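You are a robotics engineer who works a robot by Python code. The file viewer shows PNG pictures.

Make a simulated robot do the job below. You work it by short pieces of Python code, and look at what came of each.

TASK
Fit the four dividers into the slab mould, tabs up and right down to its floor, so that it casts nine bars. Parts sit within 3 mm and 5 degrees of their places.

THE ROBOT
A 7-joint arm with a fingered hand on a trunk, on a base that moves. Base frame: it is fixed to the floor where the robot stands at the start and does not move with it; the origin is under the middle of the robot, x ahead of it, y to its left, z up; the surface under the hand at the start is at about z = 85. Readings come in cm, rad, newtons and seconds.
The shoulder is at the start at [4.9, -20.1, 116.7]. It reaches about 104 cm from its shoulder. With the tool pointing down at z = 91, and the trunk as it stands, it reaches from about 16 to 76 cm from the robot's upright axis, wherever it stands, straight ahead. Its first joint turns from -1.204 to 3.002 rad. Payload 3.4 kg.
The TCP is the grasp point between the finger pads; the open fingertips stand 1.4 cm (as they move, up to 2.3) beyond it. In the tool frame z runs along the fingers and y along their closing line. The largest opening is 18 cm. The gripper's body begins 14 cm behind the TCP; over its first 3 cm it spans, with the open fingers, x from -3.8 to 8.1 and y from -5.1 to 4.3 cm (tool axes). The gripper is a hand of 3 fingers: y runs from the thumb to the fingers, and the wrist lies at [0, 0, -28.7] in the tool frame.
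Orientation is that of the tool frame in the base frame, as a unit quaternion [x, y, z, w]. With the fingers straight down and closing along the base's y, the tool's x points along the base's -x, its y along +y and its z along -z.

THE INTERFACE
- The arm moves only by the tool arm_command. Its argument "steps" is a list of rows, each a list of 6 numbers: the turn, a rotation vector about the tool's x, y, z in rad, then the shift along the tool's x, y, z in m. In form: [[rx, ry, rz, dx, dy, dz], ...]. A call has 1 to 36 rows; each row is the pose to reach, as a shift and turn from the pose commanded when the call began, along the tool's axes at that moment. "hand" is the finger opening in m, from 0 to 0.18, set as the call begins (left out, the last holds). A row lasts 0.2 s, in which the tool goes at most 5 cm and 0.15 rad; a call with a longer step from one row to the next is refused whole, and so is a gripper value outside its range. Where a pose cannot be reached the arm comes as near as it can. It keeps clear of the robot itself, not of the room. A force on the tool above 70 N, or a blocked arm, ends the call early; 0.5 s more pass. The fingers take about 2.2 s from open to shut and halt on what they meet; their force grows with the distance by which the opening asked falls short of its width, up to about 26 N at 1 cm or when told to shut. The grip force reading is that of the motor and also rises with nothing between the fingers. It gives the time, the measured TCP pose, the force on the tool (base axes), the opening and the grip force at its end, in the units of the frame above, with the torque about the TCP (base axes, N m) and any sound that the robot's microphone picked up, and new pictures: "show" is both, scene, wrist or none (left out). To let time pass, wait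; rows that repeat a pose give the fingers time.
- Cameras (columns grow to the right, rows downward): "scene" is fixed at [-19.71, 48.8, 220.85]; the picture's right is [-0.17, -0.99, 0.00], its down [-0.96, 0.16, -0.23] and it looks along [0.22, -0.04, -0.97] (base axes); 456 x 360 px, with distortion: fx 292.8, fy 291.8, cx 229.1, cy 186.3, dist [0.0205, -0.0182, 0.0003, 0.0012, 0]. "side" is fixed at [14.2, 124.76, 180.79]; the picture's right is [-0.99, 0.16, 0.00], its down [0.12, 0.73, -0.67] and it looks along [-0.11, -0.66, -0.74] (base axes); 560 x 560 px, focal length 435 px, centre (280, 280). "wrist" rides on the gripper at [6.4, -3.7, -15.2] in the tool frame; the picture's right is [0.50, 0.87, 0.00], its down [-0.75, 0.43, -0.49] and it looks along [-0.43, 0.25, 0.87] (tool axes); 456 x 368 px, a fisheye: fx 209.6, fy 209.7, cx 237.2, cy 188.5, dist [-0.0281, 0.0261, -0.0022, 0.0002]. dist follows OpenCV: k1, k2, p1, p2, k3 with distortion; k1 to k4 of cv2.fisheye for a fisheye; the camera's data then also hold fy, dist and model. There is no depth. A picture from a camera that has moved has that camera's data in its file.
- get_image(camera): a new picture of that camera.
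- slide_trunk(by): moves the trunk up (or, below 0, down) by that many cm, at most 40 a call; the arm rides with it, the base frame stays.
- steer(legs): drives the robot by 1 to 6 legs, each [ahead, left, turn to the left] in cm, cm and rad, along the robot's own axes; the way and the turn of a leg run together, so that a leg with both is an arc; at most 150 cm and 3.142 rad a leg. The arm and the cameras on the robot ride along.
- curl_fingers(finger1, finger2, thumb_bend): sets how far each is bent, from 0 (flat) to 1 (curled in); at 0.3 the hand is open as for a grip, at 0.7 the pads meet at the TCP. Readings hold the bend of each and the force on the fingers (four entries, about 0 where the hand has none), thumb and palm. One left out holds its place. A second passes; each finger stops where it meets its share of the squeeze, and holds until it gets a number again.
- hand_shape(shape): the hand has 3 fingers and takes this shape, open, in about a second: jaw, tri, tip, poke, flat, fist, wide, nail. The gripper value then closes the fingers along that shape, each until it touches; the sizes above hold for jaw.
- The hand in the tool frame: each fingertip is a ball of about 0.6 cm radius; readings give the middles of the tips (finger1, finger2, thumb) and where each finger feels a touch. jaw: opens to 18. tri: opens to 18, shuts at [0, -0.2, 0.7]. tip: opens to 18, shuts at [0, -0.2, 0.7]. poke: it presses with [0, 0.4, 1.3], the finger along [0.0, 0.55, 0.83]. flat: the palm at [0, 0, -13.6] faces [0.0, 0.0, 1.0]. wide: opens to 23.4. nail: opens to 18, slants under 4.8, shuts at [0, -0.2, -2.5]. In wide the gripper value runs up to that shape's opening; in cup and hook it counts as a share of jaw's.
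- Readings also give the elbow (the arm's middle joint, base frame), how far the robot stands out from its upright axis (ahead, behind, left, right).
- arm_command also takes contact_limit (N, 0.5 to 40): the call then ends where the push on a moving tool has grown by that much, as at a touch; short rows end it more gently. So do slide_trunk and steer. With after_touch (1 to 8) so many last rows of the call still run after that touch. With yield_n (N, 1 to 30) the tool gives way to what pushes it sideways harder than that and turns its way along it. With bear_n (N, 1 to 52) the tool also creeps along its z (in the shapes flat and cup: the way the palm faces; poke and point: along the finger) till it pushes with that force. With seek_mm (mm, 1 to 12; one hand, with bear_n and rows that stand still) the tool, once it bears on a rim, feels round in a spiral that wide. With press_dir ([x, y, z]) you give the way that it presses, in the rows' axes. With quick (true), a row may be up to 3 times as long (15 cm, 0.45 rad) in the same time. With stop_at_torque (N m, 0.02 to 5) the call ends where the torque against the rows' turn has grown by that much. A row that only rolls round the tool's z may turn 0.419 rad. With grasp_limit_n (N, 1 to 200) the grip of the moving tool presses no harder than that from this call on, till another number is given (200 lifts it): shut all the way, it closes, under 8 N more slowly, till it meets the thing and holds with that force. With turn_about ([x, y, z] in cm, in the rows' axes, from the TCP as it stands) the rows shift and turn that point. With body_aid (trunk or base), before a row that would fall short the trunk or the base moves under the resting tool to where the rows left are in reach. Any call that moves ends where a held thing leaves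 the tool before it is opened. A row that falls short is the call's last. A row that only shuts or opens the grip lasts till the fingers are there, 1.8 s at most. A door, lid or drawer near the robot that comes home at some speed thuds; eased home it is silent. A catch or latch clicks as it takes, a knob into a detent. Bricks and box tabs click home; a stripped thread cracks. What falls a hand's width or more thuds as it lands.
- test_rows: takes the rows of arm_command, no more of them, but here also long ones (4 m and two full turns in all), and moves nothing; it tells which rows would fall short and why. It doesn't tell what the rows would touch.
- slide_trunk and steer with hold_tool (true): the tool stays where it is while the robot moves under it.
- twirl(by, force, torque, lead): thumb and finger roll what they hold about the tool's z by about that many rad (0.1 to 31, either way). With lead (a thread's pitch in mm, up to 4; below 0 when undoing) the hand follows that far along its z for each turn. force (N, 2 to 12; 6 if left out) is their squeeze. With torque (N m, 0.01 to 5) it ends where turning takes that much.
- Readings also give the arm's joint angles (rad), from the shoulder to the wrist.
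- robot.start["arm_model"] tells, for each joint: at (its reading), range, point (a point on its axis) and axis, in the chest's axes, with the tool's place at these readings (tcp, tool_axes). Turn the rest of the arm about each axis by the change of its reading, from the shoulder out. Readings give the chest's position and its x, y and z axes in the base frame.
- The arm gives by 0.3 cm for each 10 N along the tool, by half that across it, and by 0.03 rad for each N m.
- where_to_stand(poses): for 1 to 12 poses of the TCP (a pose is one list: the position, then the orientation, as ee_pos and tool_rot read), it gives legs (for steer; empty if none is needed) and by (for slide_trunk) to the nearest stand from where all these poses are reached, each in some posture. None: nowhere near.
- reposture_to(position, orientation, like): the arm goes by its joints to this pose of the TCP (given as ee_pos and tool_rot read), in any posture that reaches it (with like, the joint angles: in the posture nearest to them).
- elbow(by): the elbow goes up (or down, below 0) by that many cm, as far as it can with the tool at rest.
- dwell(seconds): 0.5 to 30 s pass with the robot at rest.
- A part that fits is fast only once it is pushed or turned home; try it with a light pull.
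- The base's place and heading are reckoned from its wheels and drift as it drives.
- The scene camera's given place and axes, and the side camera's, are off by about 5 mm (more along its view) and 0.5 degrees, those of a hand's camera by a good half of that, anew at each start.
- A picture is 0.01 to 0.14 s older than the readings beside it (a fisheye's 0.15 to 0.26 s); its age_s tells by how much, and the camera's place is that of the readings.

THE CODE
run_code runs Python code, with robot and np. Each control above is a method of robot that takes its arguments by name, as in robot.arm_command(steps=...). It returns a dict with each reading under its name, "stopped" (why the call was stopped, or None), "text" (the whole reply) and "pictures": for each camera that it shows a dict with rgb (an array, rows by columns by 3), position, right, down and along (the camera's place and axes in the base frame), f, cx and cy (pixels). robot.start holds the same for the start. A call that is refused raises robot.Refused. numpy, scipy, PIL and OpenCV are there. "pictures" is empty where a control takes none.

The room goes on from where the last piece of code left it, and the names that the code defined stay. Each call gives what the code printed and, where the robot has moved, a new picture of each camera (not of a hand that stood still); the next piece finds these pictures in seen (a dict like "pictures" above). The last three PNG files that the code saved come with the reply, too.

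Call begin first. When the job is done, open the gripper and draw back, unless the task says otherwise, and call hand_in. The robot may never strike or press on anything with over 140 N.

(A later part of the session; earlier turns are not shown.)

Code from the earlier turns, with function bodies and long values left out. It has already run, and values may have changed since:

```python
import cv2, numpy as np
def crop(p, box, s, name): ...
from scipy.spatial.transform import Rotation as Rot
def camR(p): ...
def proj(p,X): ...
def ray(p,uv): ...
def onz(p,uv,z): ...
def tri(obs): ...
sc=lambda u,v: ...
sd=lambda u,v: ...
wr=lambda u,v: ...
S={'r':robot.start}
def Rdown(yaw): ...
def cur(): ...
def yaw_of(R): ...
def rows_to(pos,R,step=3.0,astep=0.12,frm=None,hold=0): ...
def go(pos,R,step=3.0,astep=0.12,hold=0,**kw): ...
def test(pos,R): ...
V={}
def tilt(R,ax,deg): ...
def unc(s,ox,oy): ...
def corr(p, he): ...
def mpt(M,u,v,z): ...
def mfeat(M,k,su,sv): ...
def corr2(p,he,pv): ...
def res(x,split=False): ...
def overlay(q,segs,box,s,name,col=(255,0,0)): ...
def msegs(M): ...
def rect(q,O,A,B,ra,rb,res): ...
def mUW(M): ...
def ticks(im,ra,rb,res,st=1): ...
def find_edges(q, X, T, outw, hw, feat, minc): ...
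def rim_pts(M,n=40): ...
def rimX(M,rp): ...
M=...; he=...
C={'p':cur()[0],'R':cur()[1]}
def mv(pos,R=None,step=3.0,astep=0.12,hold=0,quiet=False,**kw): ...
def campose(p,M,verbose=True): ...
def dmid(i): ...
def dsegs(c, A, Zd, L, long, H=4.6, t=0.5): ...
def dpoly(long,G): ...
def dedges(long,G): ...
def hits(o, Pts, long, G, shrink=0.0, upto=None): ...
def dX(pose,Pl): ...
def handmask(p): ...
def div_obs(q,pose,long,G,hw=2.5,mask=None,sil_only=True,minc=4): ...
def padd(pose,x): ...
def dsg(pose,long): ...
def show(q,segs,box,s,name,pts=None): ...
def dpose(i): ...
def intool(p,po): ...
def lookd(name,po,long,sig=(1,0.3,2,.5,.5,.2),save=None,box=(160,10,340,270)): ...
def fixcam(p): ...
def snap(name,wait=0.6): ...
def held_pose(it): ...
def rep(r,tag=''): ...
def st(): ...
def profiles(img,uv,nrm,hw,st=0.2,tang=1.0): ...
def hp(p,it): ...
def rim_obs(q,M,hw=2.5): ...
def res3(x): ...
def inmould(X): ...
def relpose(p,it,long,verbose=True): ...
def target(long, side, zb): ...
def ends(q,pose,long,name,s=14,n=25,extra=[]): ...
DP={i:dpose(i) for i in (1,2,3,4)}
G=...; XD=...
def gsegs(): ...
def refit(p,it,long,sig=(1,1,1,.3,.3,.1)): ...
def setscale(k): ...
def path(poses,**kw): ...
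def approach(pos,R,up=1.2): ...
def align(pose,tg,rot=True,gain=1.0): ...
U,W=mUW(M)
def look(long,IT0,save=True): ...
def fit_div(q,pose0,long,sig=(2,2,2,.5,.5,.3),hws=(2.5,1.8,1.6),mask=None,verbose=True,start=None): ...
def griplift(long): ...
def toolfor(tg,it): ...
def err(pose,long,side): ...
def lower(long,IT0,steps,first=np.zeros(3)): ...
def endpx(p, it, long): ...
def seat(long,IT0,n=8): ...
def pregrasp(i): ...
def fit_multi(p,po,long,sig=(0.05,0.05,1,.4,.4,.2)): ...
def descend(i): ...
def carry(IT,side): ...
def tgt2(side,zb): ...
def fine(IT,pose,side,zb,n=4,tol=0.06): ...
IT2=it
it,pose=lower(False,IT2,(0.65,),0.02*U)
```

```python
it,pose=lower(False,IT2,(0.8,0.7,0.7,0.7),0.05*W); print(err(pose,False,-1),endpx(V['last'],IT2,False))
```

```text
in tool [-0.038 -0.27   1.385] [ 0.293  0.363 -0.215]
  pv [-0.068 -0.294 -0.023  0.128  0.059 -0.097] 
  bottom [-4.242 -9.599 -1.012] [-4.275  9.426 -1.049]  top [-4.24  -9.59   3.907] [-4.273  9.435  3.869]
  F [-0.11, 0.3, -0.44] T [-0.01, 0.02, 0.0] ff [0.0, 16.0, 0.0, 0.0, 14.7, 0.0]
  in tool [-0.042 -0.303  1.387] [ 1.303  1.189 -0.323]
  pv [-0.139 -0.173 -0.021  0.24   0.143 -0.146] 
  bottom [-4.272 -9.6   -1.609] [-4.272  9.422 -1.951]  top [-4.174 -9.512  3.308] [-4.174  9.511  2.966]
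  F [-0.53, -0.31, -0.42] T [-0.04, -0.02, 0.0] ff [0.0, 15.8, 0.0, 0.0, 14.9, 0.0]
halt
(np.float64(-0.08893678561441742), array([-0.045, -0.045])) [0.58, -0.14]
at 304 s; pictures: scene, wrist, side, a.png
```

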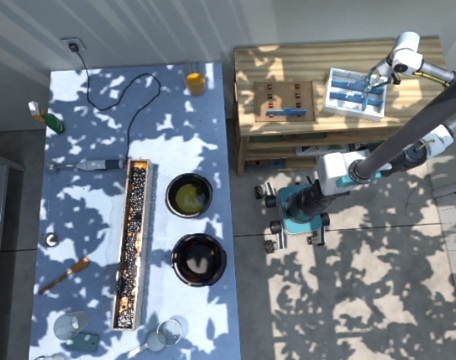

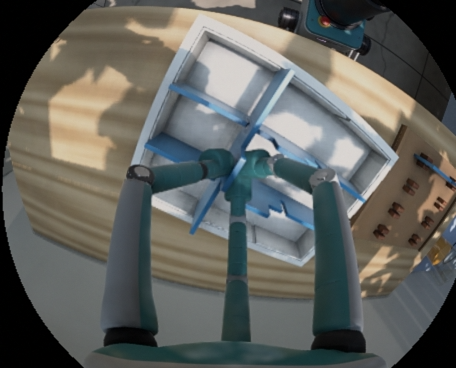

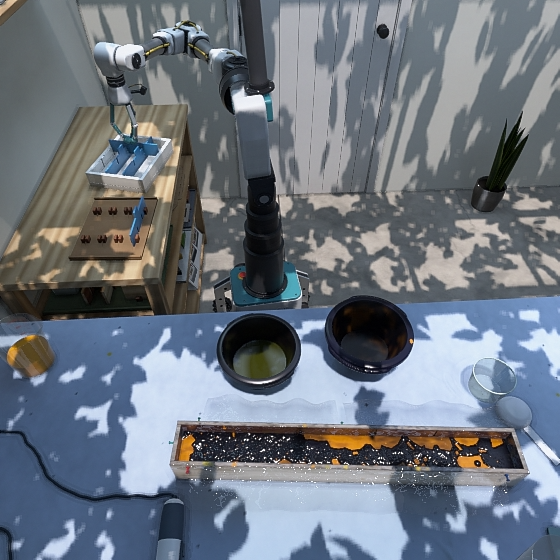

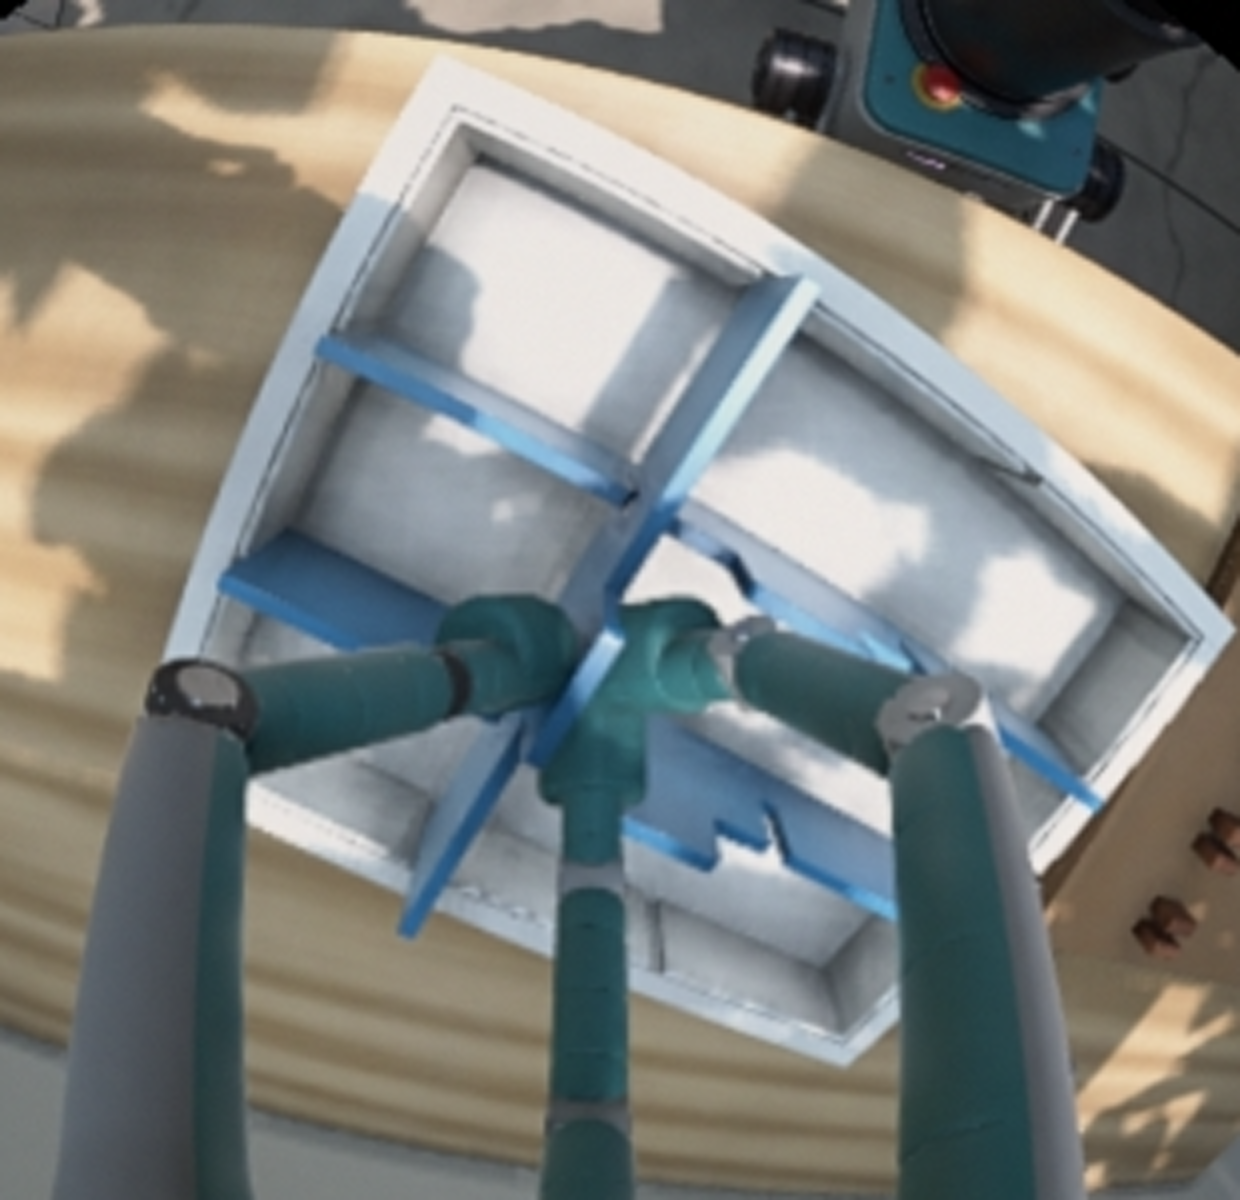

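```python
def down(long,IT0,n=12,big=0.45):
    for k in range(n):
        F=np.array(S['r']['mean force']); lat=np.clip(F*[1,1,0]*0.025,-0.06,0.06)*(np.linalg.norm(F[:2])>0.9)
        p=V['last']; pose,q,e=relpose(p,IT0,long,False); zb=(e[0][2]+e[1][2])/2
        dz=0.12 if F[2]>1.5 else (big if zb>-3.3 else 0.2)
        r=mv(C['p']+lat+[0,0,-dz],step=0.1,hold=1,quiet=True,contact_limit=8)
        p=snap('last'); pose,q,e=relpose(p,IT0,long,False)
        print('bottom (if held unchanged)',e[0],e[1],'F',S['r']['mean force'],'T',S['r']['wrist_torque'])
        if r['stopped'] or S['r']['mean force'][2]>5.5: break
    show(q,dsg(pose,long),(120,20,400,300),5,'a.png')
down(False,IT2)
```

```text
bottom (if held unchanged) [-4.143 -9.422 -2.256] [-4.18   9.603 -2.256] F [-1.24, 0.26, 0.04] T [-0.01, -0.03, -0.04]
bottom (if held unchanged) [-4.149 -9.408 -2.666] [-4.184  9.617 -2.654] F [-0.67, -0.28, -0.15] T [0.01, 0.06, 0.01]
bottom (if held unchanged) [-4.171 -9.486 -3.164] [-4.207  9.539 -3.155] F [0.05, -0.01, -0.43] T [0.0, 0.01, 0.0]
bottom (if held unchanged) [-4.233 -9.457 -3.625] [-4.261  9.569 -3.645] F [-0.7, 0.36, 0.14] T [-0.01, 0.04, -0.06]
bottom (if held unchanged) [-4.211 -9.468 -3.816] [-4.241  9.557 -3.838] F [-1.03, 0.43, -0.38] T [0.01, 0.03, -0.01]
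bottom (if held unchanged) [-4.133 -9.506 -3.866] [-4.166  9.519 -3.853] F [0.57, -0.25, 2.79] T [0.0, -0.02, 0.01]
bottom (if held unchanged) [-4.15  -9.472 -3.894] [-4.179  9.553 -3.88 ] F [-0.5, -0.04, 4.51] T [-0.04, 0.0, -0.04]
bottom (if held unchanged) [-4.151 -9.47  -3.894] [-4.182  9.555 -3.882] F [-0.76, -0.14, 4.87] T [-0.03, 0.01, 0.01]
bottom (if held unchanged) [-4.181 -9.452 -3.925] [-4.21   9.573 -3.901] F [-1.62, 0.2, 7.39] T [-0.01, 0.01, -0.03]
at 323 s; pictures: scene, wrist, side, a.png
```

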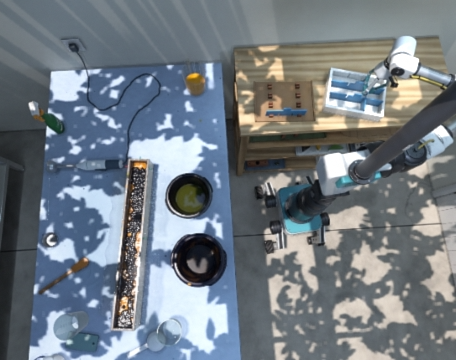

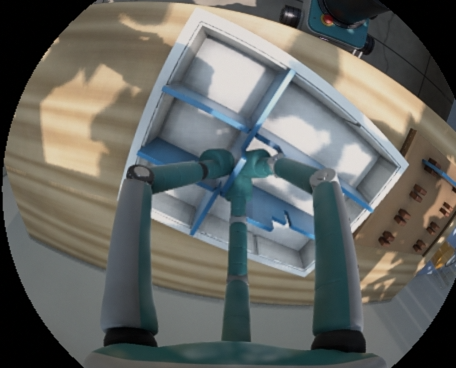

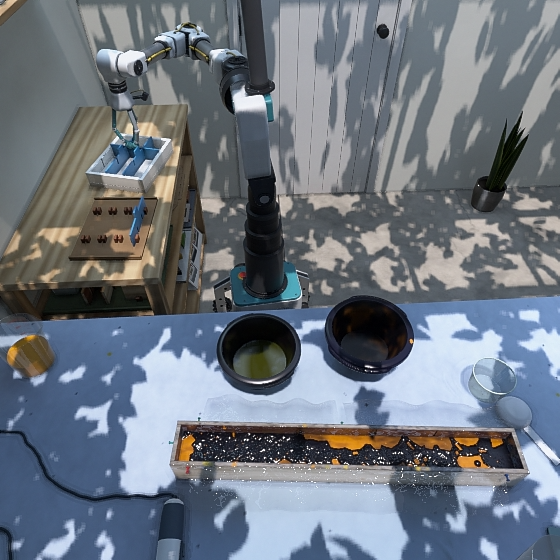

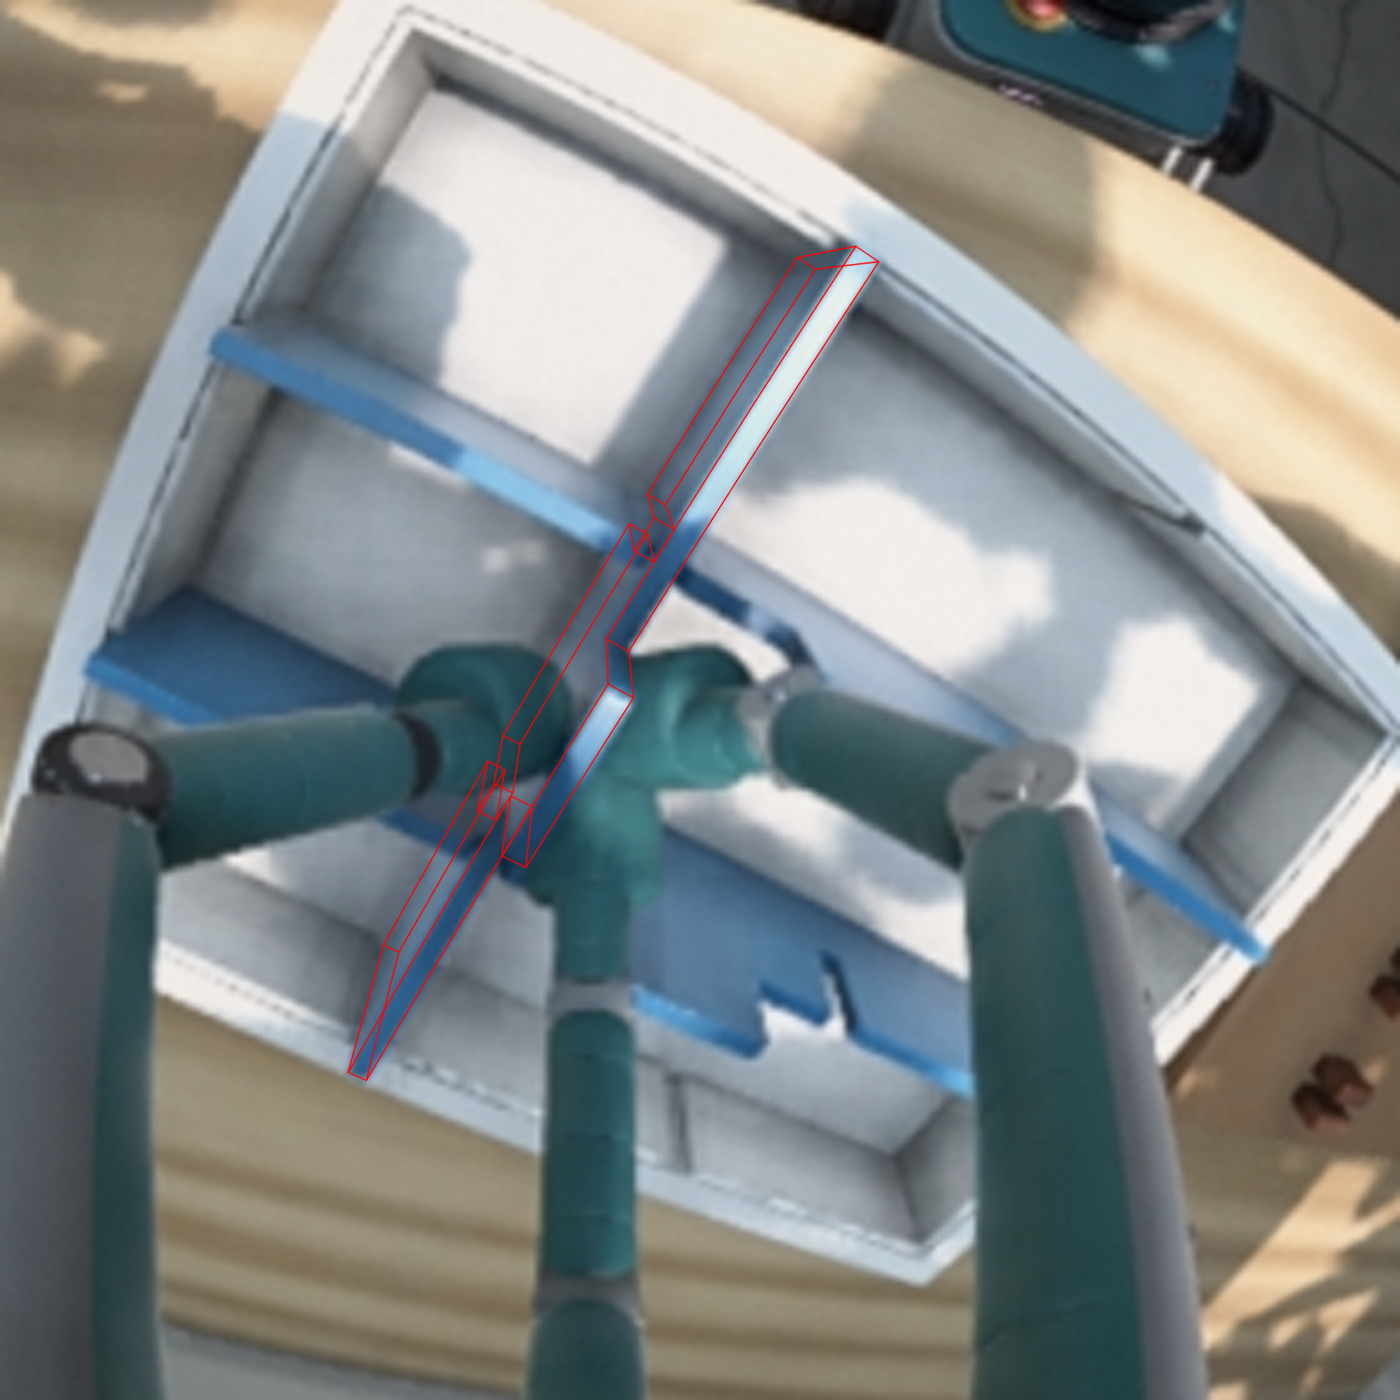

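```python
def release():
    mv(C['p']+[0,0,0.4],step=0.1,quiet=True)
    mv(C['p'],hold=2,hand=0.019)
    mv(C['p']+[0,0,3],step=0.4,contact_limit=3)
    mv([C['p'][0],C['p'][1],101],step=1.5,hand=0.04,quiet=True)
release()
p=snap('three'); crop(p,(120,0,400,280),5,'b.png')
def pre(i):
    po=padd(DP[i],XD[i]); R=Rdown(81.8); g=po[0]+0.1*R.apply([0,1,0])
    mv((g[0],g[1],101),R,step=2.5,quiet=True,hand=0.04)
    mv((g[0],g[1],96.0),R,step=1.2,quiet=True); snap('pg')
pre(4); p,po=descend(4)
```

```text
t 326.2 pos [ 45.09 -29.56  93.78] F [-0.27, -0.02, 0.84] T [-0.02, -0.03, -0.02] gap 2.05 gf 0.2 ff [0.1, 0.0, 0.0, 0.1, 0.1, 0.0] stop None []
 t 328.3 pos [ 44.81 -29.49  96.63] F [1.1, -0.7, 0.2] T [0.02, 0.0, -0.02] gap 2.08 gf 0.1 ff [0.1, 0.0, 0.1, 0.0, 0.0, 0.0] stop None []
  n 169 in tool [ 0.071 -0.071  4.571] [ 0.289 -0.023  0.306]
 t 338.2 pos [41.86  9.69 92.83] F [-0.1, -0.1, 0.2] T [-0.02, 0.01, 0.0] gap 4.07 gf 0.0 ff [0.0, 0.1, 0.0, 0.0, 0.1, 0.1] stop None []
  n 163 in tool [-0.038 -0.36   1.644] [ 0.334 -0.07   0.273]
at 339 s; pictures: scene, wrist, side, b.png, a.png
```

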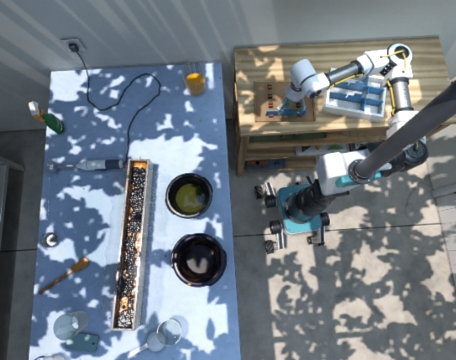

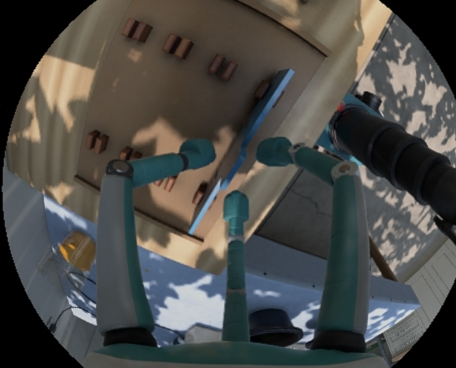

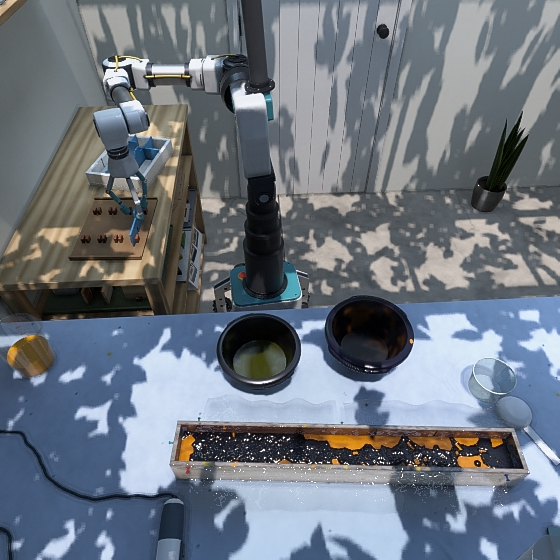

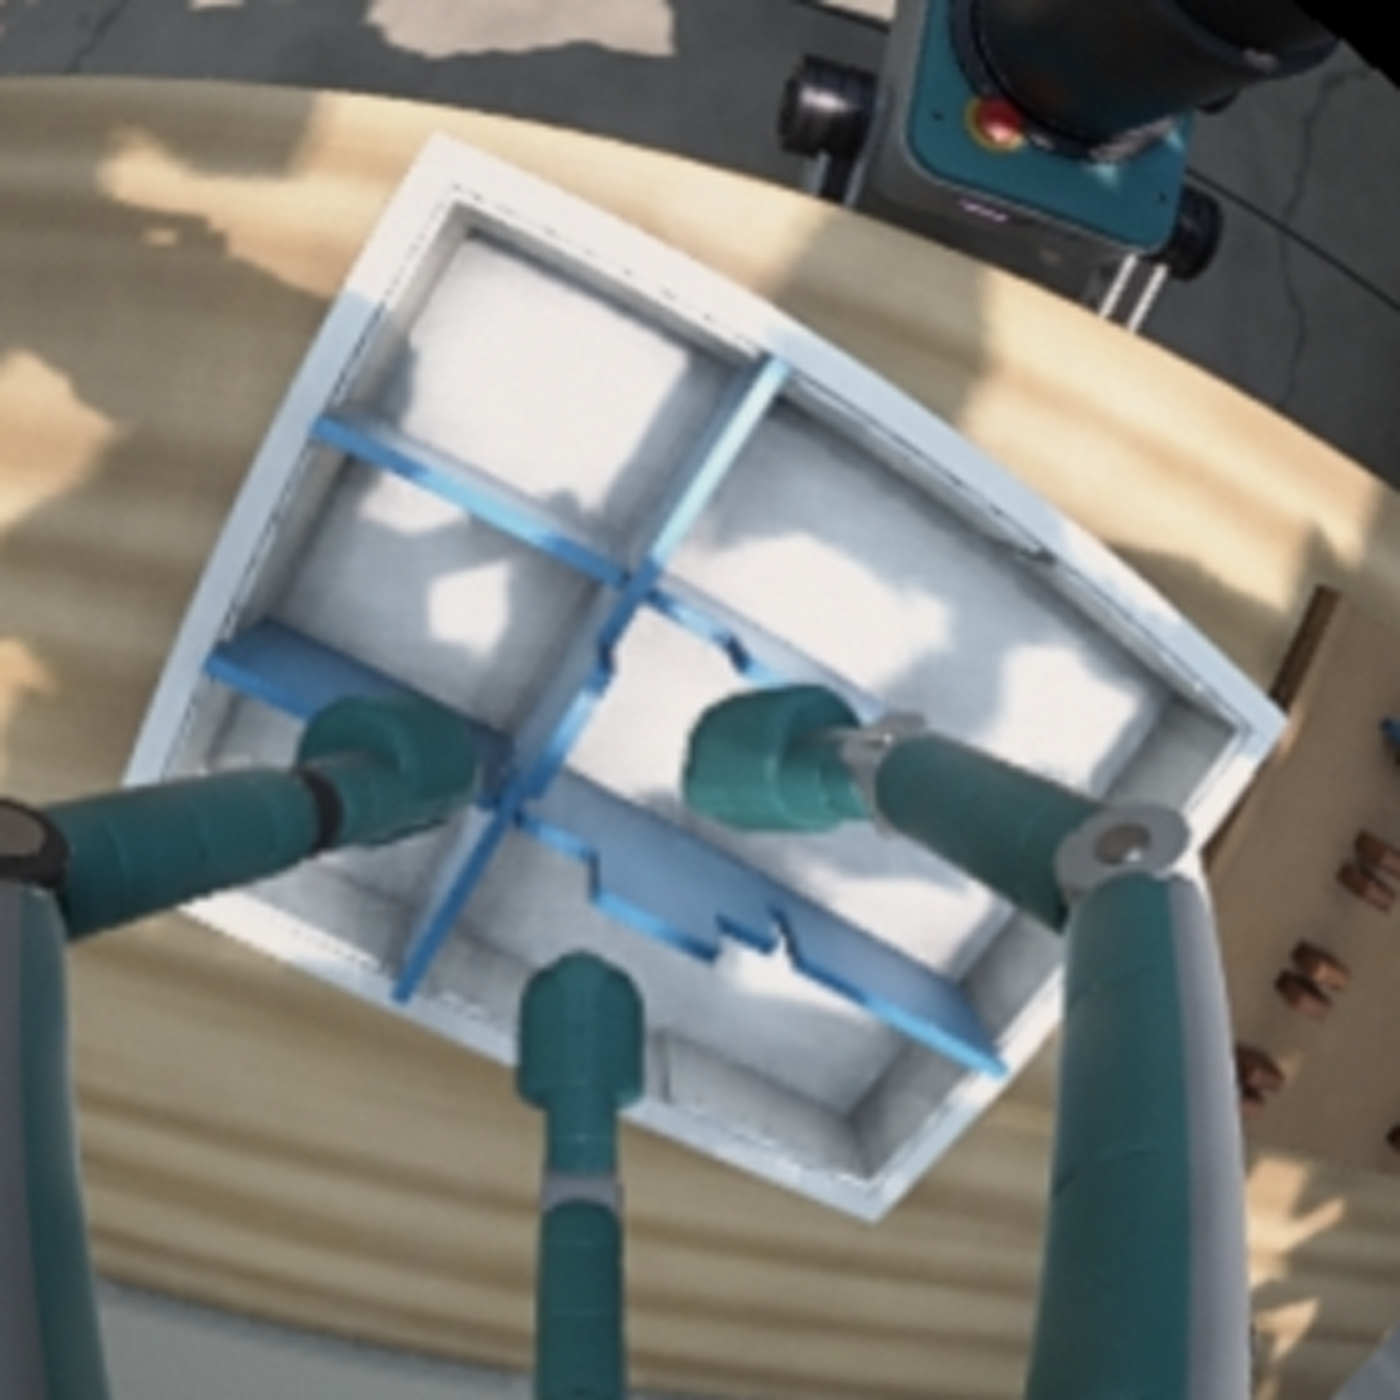

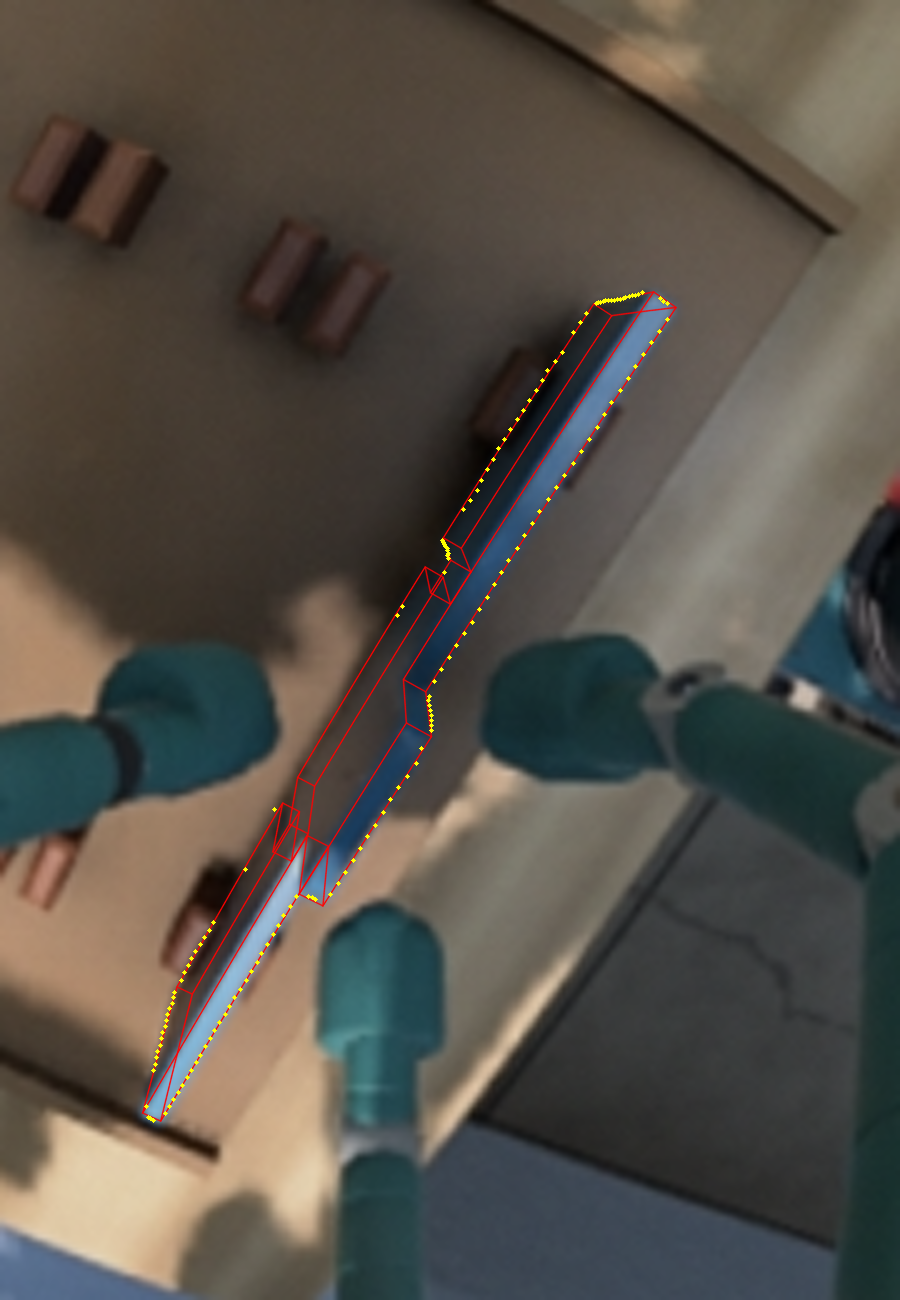

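```python
mv(C['p']+[0,0,-0.12],quiet=True)
IT4=griplift(False)
```

```text
t 341.8 pos [41.88  9.85 92.72] F [-0.01, -0.09, -0.02] T [0.02, -0.02, 0.01] gap 0.65 gf 13.9 ff [0.0, 9.7, 0.0, 0.1, 9.6, 0.0] stop None []
  in tool [ 0.009 -0.392  1.471] [0.122 0.211 0.288]
   t 345.8 F [0.12, -0.1, -0.44] gap 0.65 ff [0.0, 0.0, 0.0, 0.0, 12.8, 0.1] tips [[0.36, 0.36, 0.57], [-0.28, 0.33, 0.64], [0.0, -0.86, 0.61]] touch [None, None, [0.0, -0.62, 0.65]]
  in tool [ 0.013 -0.392  1.446] [-0.088  0.059  0.047]
   t 347.5 F [0.27, -0.12, -0.49] gap 0.65 ff [0.1, 0.0, 0.0, 0.0, 12.7, 0.0] tips [[0.36, 0.36, 0.57], [-0.28, 0.33, 0.64], [0.0, -0.86, 0.61]] touch [None, None, [0.06, -0.63, 0.61]]
  in tool [-0.006 -0.375  1.495] [-0.042 -0.164 -0.465]
   t 349.4 F [-0.27, -0.08, -0.73] gap 0.65 ff [0.1, 0.1, 0.0, 0.0, 12.6, 0.0] tips [[0.36, 0.36, 0.57], [-0.28, 0.33, 0.64], [0.0, -0.86, 0.61]] touch [None, None, [-0.08, -0.64, 0.6]]
  in tool [-0.003 -0.378  1.49 ] [ 0.001 -0.183 -0.457]
   t 352.3 F [-0.1, 0.09, -0.57] gap 0.65 ff [0.0, 0.1, 0.0, 0.0, 12.6, 0.0] tips [[0.36, 0.36, 0.57], [-0.28, 0.33, 0.64], [0.0, -0.86, 0.61]] touch [None, None, [-0.05, -0.63, 0.56]]
at 352 s; pictures: scene, wrist, side, a.png
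```

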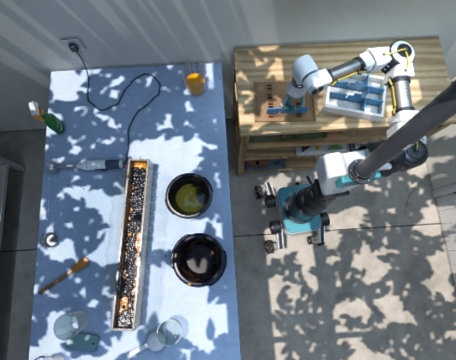

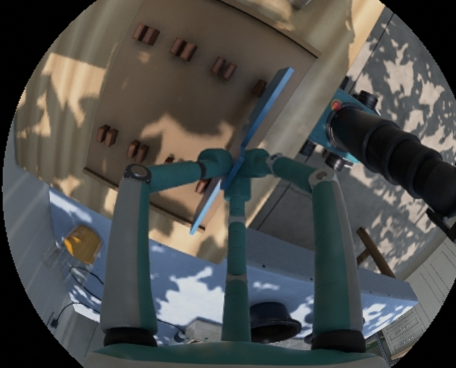

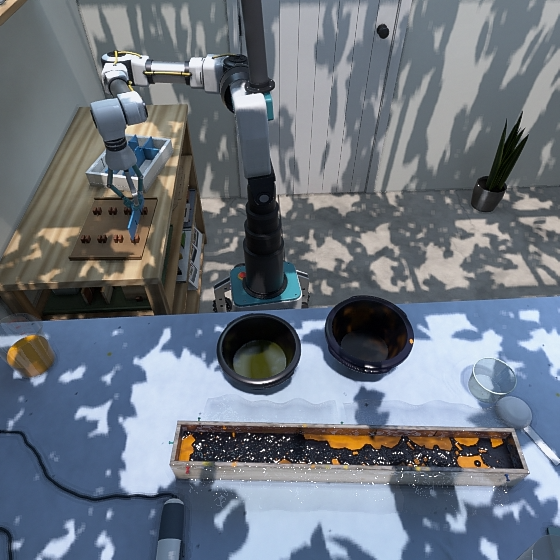

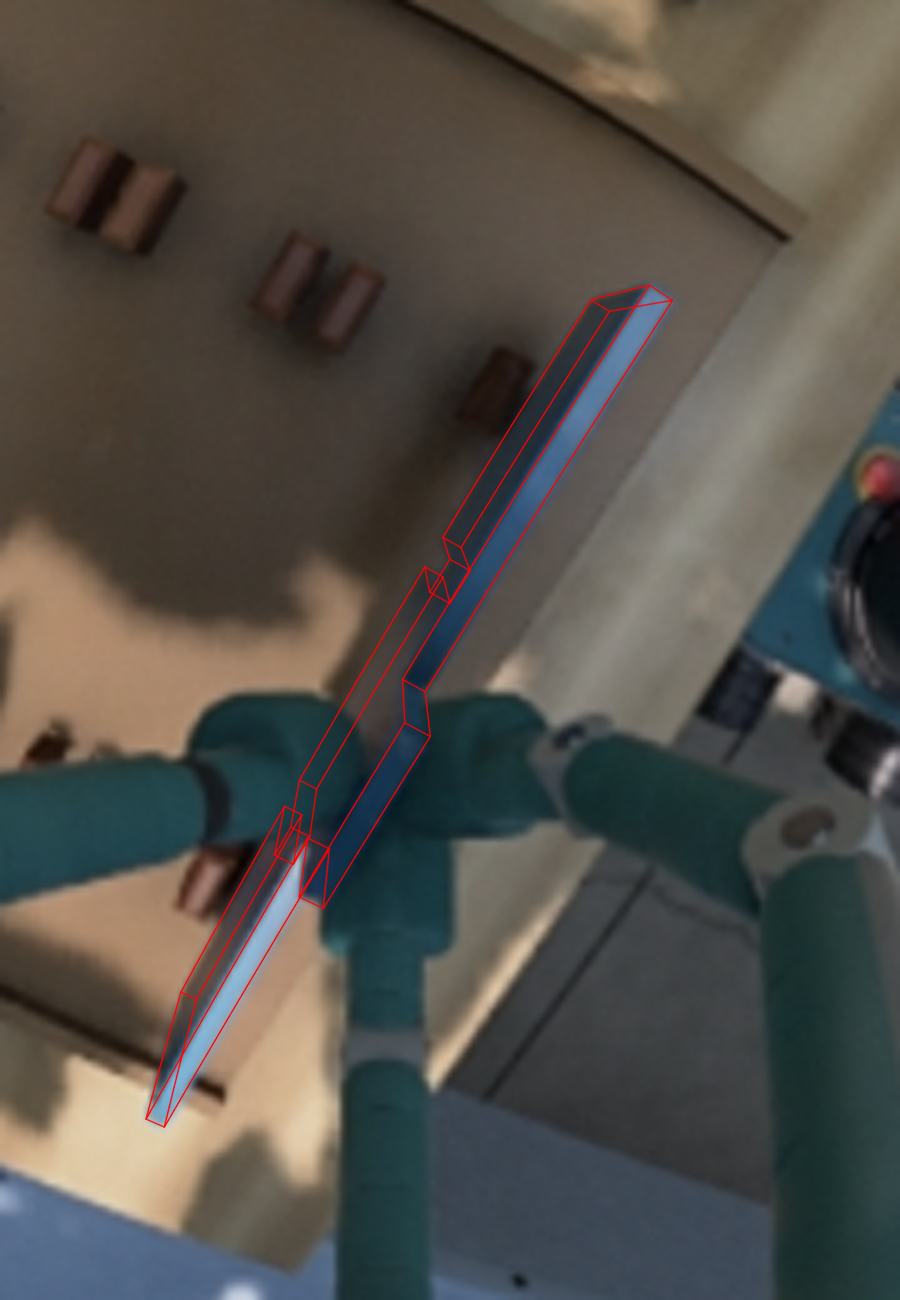

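```python
g,R=toolfor(target(False,1,1.9),IT4); fr=(C['p'],C['R']); rows=[]
for f in np.linspace(0,1,12):
    pos=np.r_[C['p'][:2]*(1-f)+g[:2]*f,102.6]; Rf=Rot.from_rotvec(f*(R*C['R'].inv()).as_rotvec())*C['R']; rows+=rows_to(pos,Rf,500,10,frm=fr)
rows+=rows_to([g[0],g[1],93.3],R,500,10,frm=fr)
t=robot.test_rows(steps=rows)['text']; print(t)
if t.startswith('every row'):
    it,pose=carry(IT4,1); IT4=it
    align(pose,tgt2(1,1.4),rot=True,gain=0.8); it,pose=look(False,IT4)
    it,pose=fine(IT4,pose,1,1.4,4); print(err(pose,False,1))
```

```text
every row is in reach
fingertips at the last pose, as now bent (base frame): [[48.0, -21.0, 92.6], [48.6, -21.3, 92.6], [47.9, -22.3, 92.6]]
 t 356.4 pos [ 41.76   9.55 102.55] F [0.2, -0.8, -0.3] T [-0.01, 0.04, -0.01] gap 0.65 gf 14.2 ff [0.0, 0.0, 0.0, 0.0, 12.6, 0.1] stop None []
  in tool [ 0.001 -0.367  1.487] [ 0.057 -0.287 -0.606]
[ 47.99  -21.352  99.66 ] [  0.109   0.273 -21.449]
 t 364.2 pos [ 47.98 -21.54 102.55] F [-0.3, 0.2, -0.8] T [0.02, -0.01, -0.01] gap 0.65 gf 14.3 ff [0.0, 0.1, 0.0, 0.0, 12.6, 0.1] stop None []
  in tool [ 0.012 -0.363  1.463] [ 0.304 -0.284 -0.779]
  pv [-0.102  0.054  0.083  0.072 -0.195 -0.096] 
  bottom [ 4.02  -9.611  4.872] [4.105 9.414 4.866]  top [ 4.051 -9.609  9.791] [4.136 9.416 9.785]
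 t 367.0 pos [ 47.99 -21.41  99.45] F [0.6, 0.4, -0.1] T [0.0, 0.02, 0.04] gap 0.65 gf 14.0 ff [0.0, 0.0, 0.1, 0.0, 12.6, 0.1] stop None []
  in tool [ 0.011 -0.367  1.457] [ 0.286 -0.313 -0.808]
  pv [-0.115  0.076  0.098  0.072 -0.121 -0.153] 
  bottom [ 4.078 -9.634  1.878] [4.177 9.391 1.877]  top [ 4.109 -9.634  6.797] [4.208 9.391 6.795]
  F [0.01, 0.15, -0.3] T [-0.01, 0.0, -0.02] ff [0.0, 0.1, 0.0, 0.0, 12.6, 0.0]
  move [ 0.089  0.029 -0.475] [ 0.337 -0.133 -0.3  ]
  in tool [ 0.015 -0.366  1.459] [ 0.355 -0.405 -0.833]
  pv [-0.285 -0.156 -0.003  0.038 -0.067 -0.08 ] 
  bottom [ 4.235 -9.595  1.506] [4.23  9.43  1.628]  top [ 4.253 -9.626  6.424] [4.248 9.398 6.547]
  F [-0.16, -0.04, -0.58] T [-0.01, 0.0, -0.01] ff [0.0, 0.0, 0.0, 0.0, 12.6, 0.2]
err -0.08236827635030863 [0.007 0.002]
(np.float64(-0.08236827635030863), array([0.007, 0.002]))
at 371 s; pictures: scene, wrist, side, a.png
```

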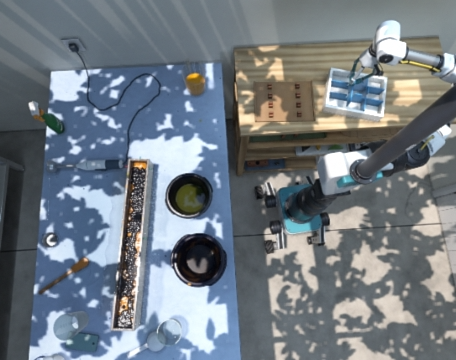

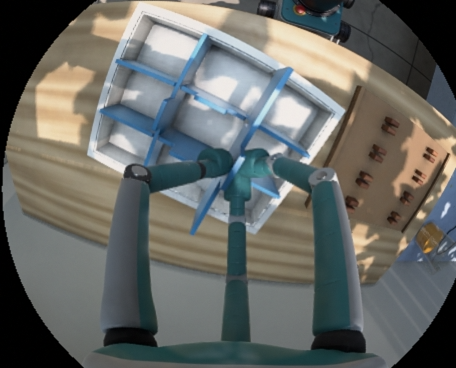

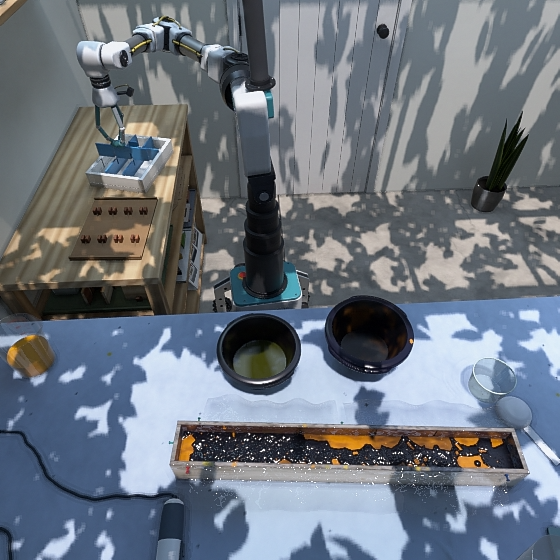

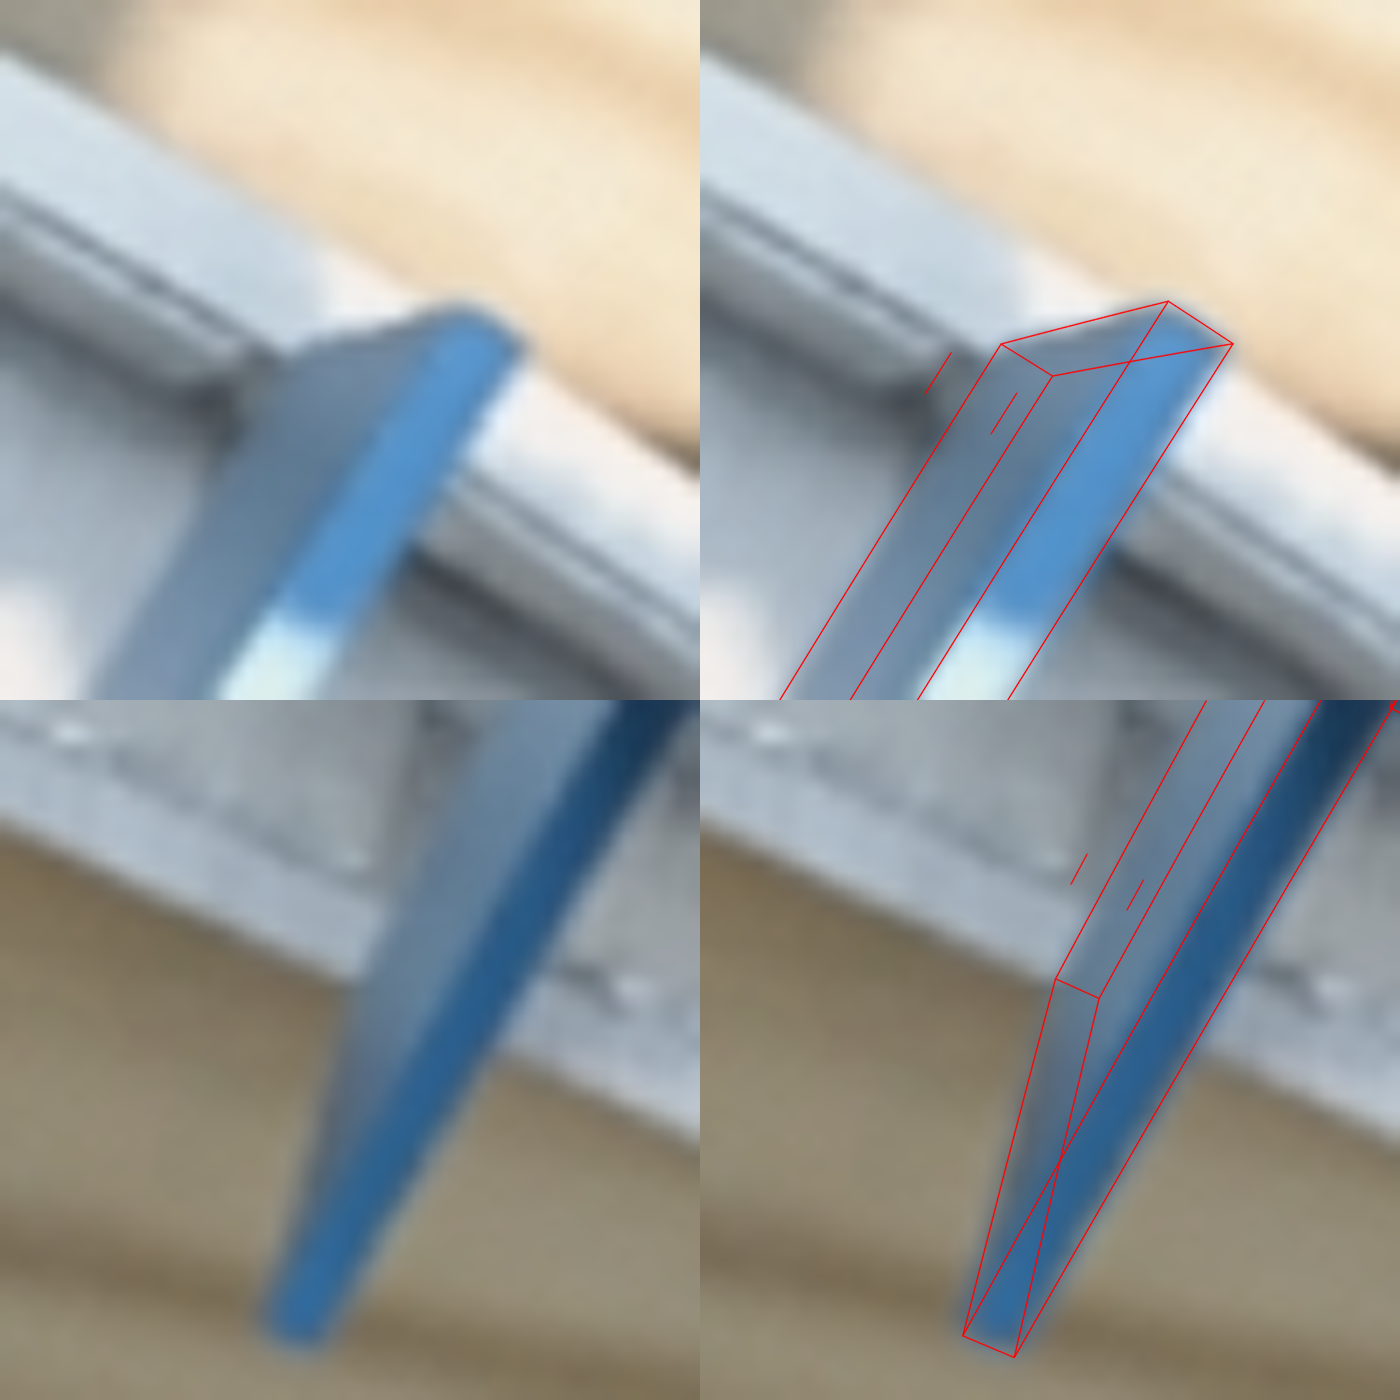

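```python
IT4=it
it,pose=lower(False,IT4,(1.25,)); l,s_=err(pose,False,1); print(l,s_)
if abs(l+0.06)<0.1 and np.abs(s_).max()<0.08:
    it,pose=lower(False,IT4,(0.7,)); print(err(pose,False,1))
ends(corr2(V['last'],he,campose(V['last'],M,False)),pose,False,'b.png',extra=gsegs())
```

```text
in tool [-0.026 -0.378  1.418] [ 0.32   0.294 -0.974]
  pv [-0.274 -0.157 -0.017  0.175 -0.015 -0.081] 
  bottom [ 4.303 -9.504  0.412] [4.34  9.521 0.301]  top [ 4.317 -9.475  5.331] [4.354 9.549 5.22 ]
  F [-0.11, -0.32, -0.41] T [-0.03, 0.01, -0.02] ff [0.0, 0.1, 0.0, 0.0, 12.6, 0.0]
0.008255622232986148 [0.075 0.113]
at 373 s; pictures: scene, wrist, side, a.png, b.png
```

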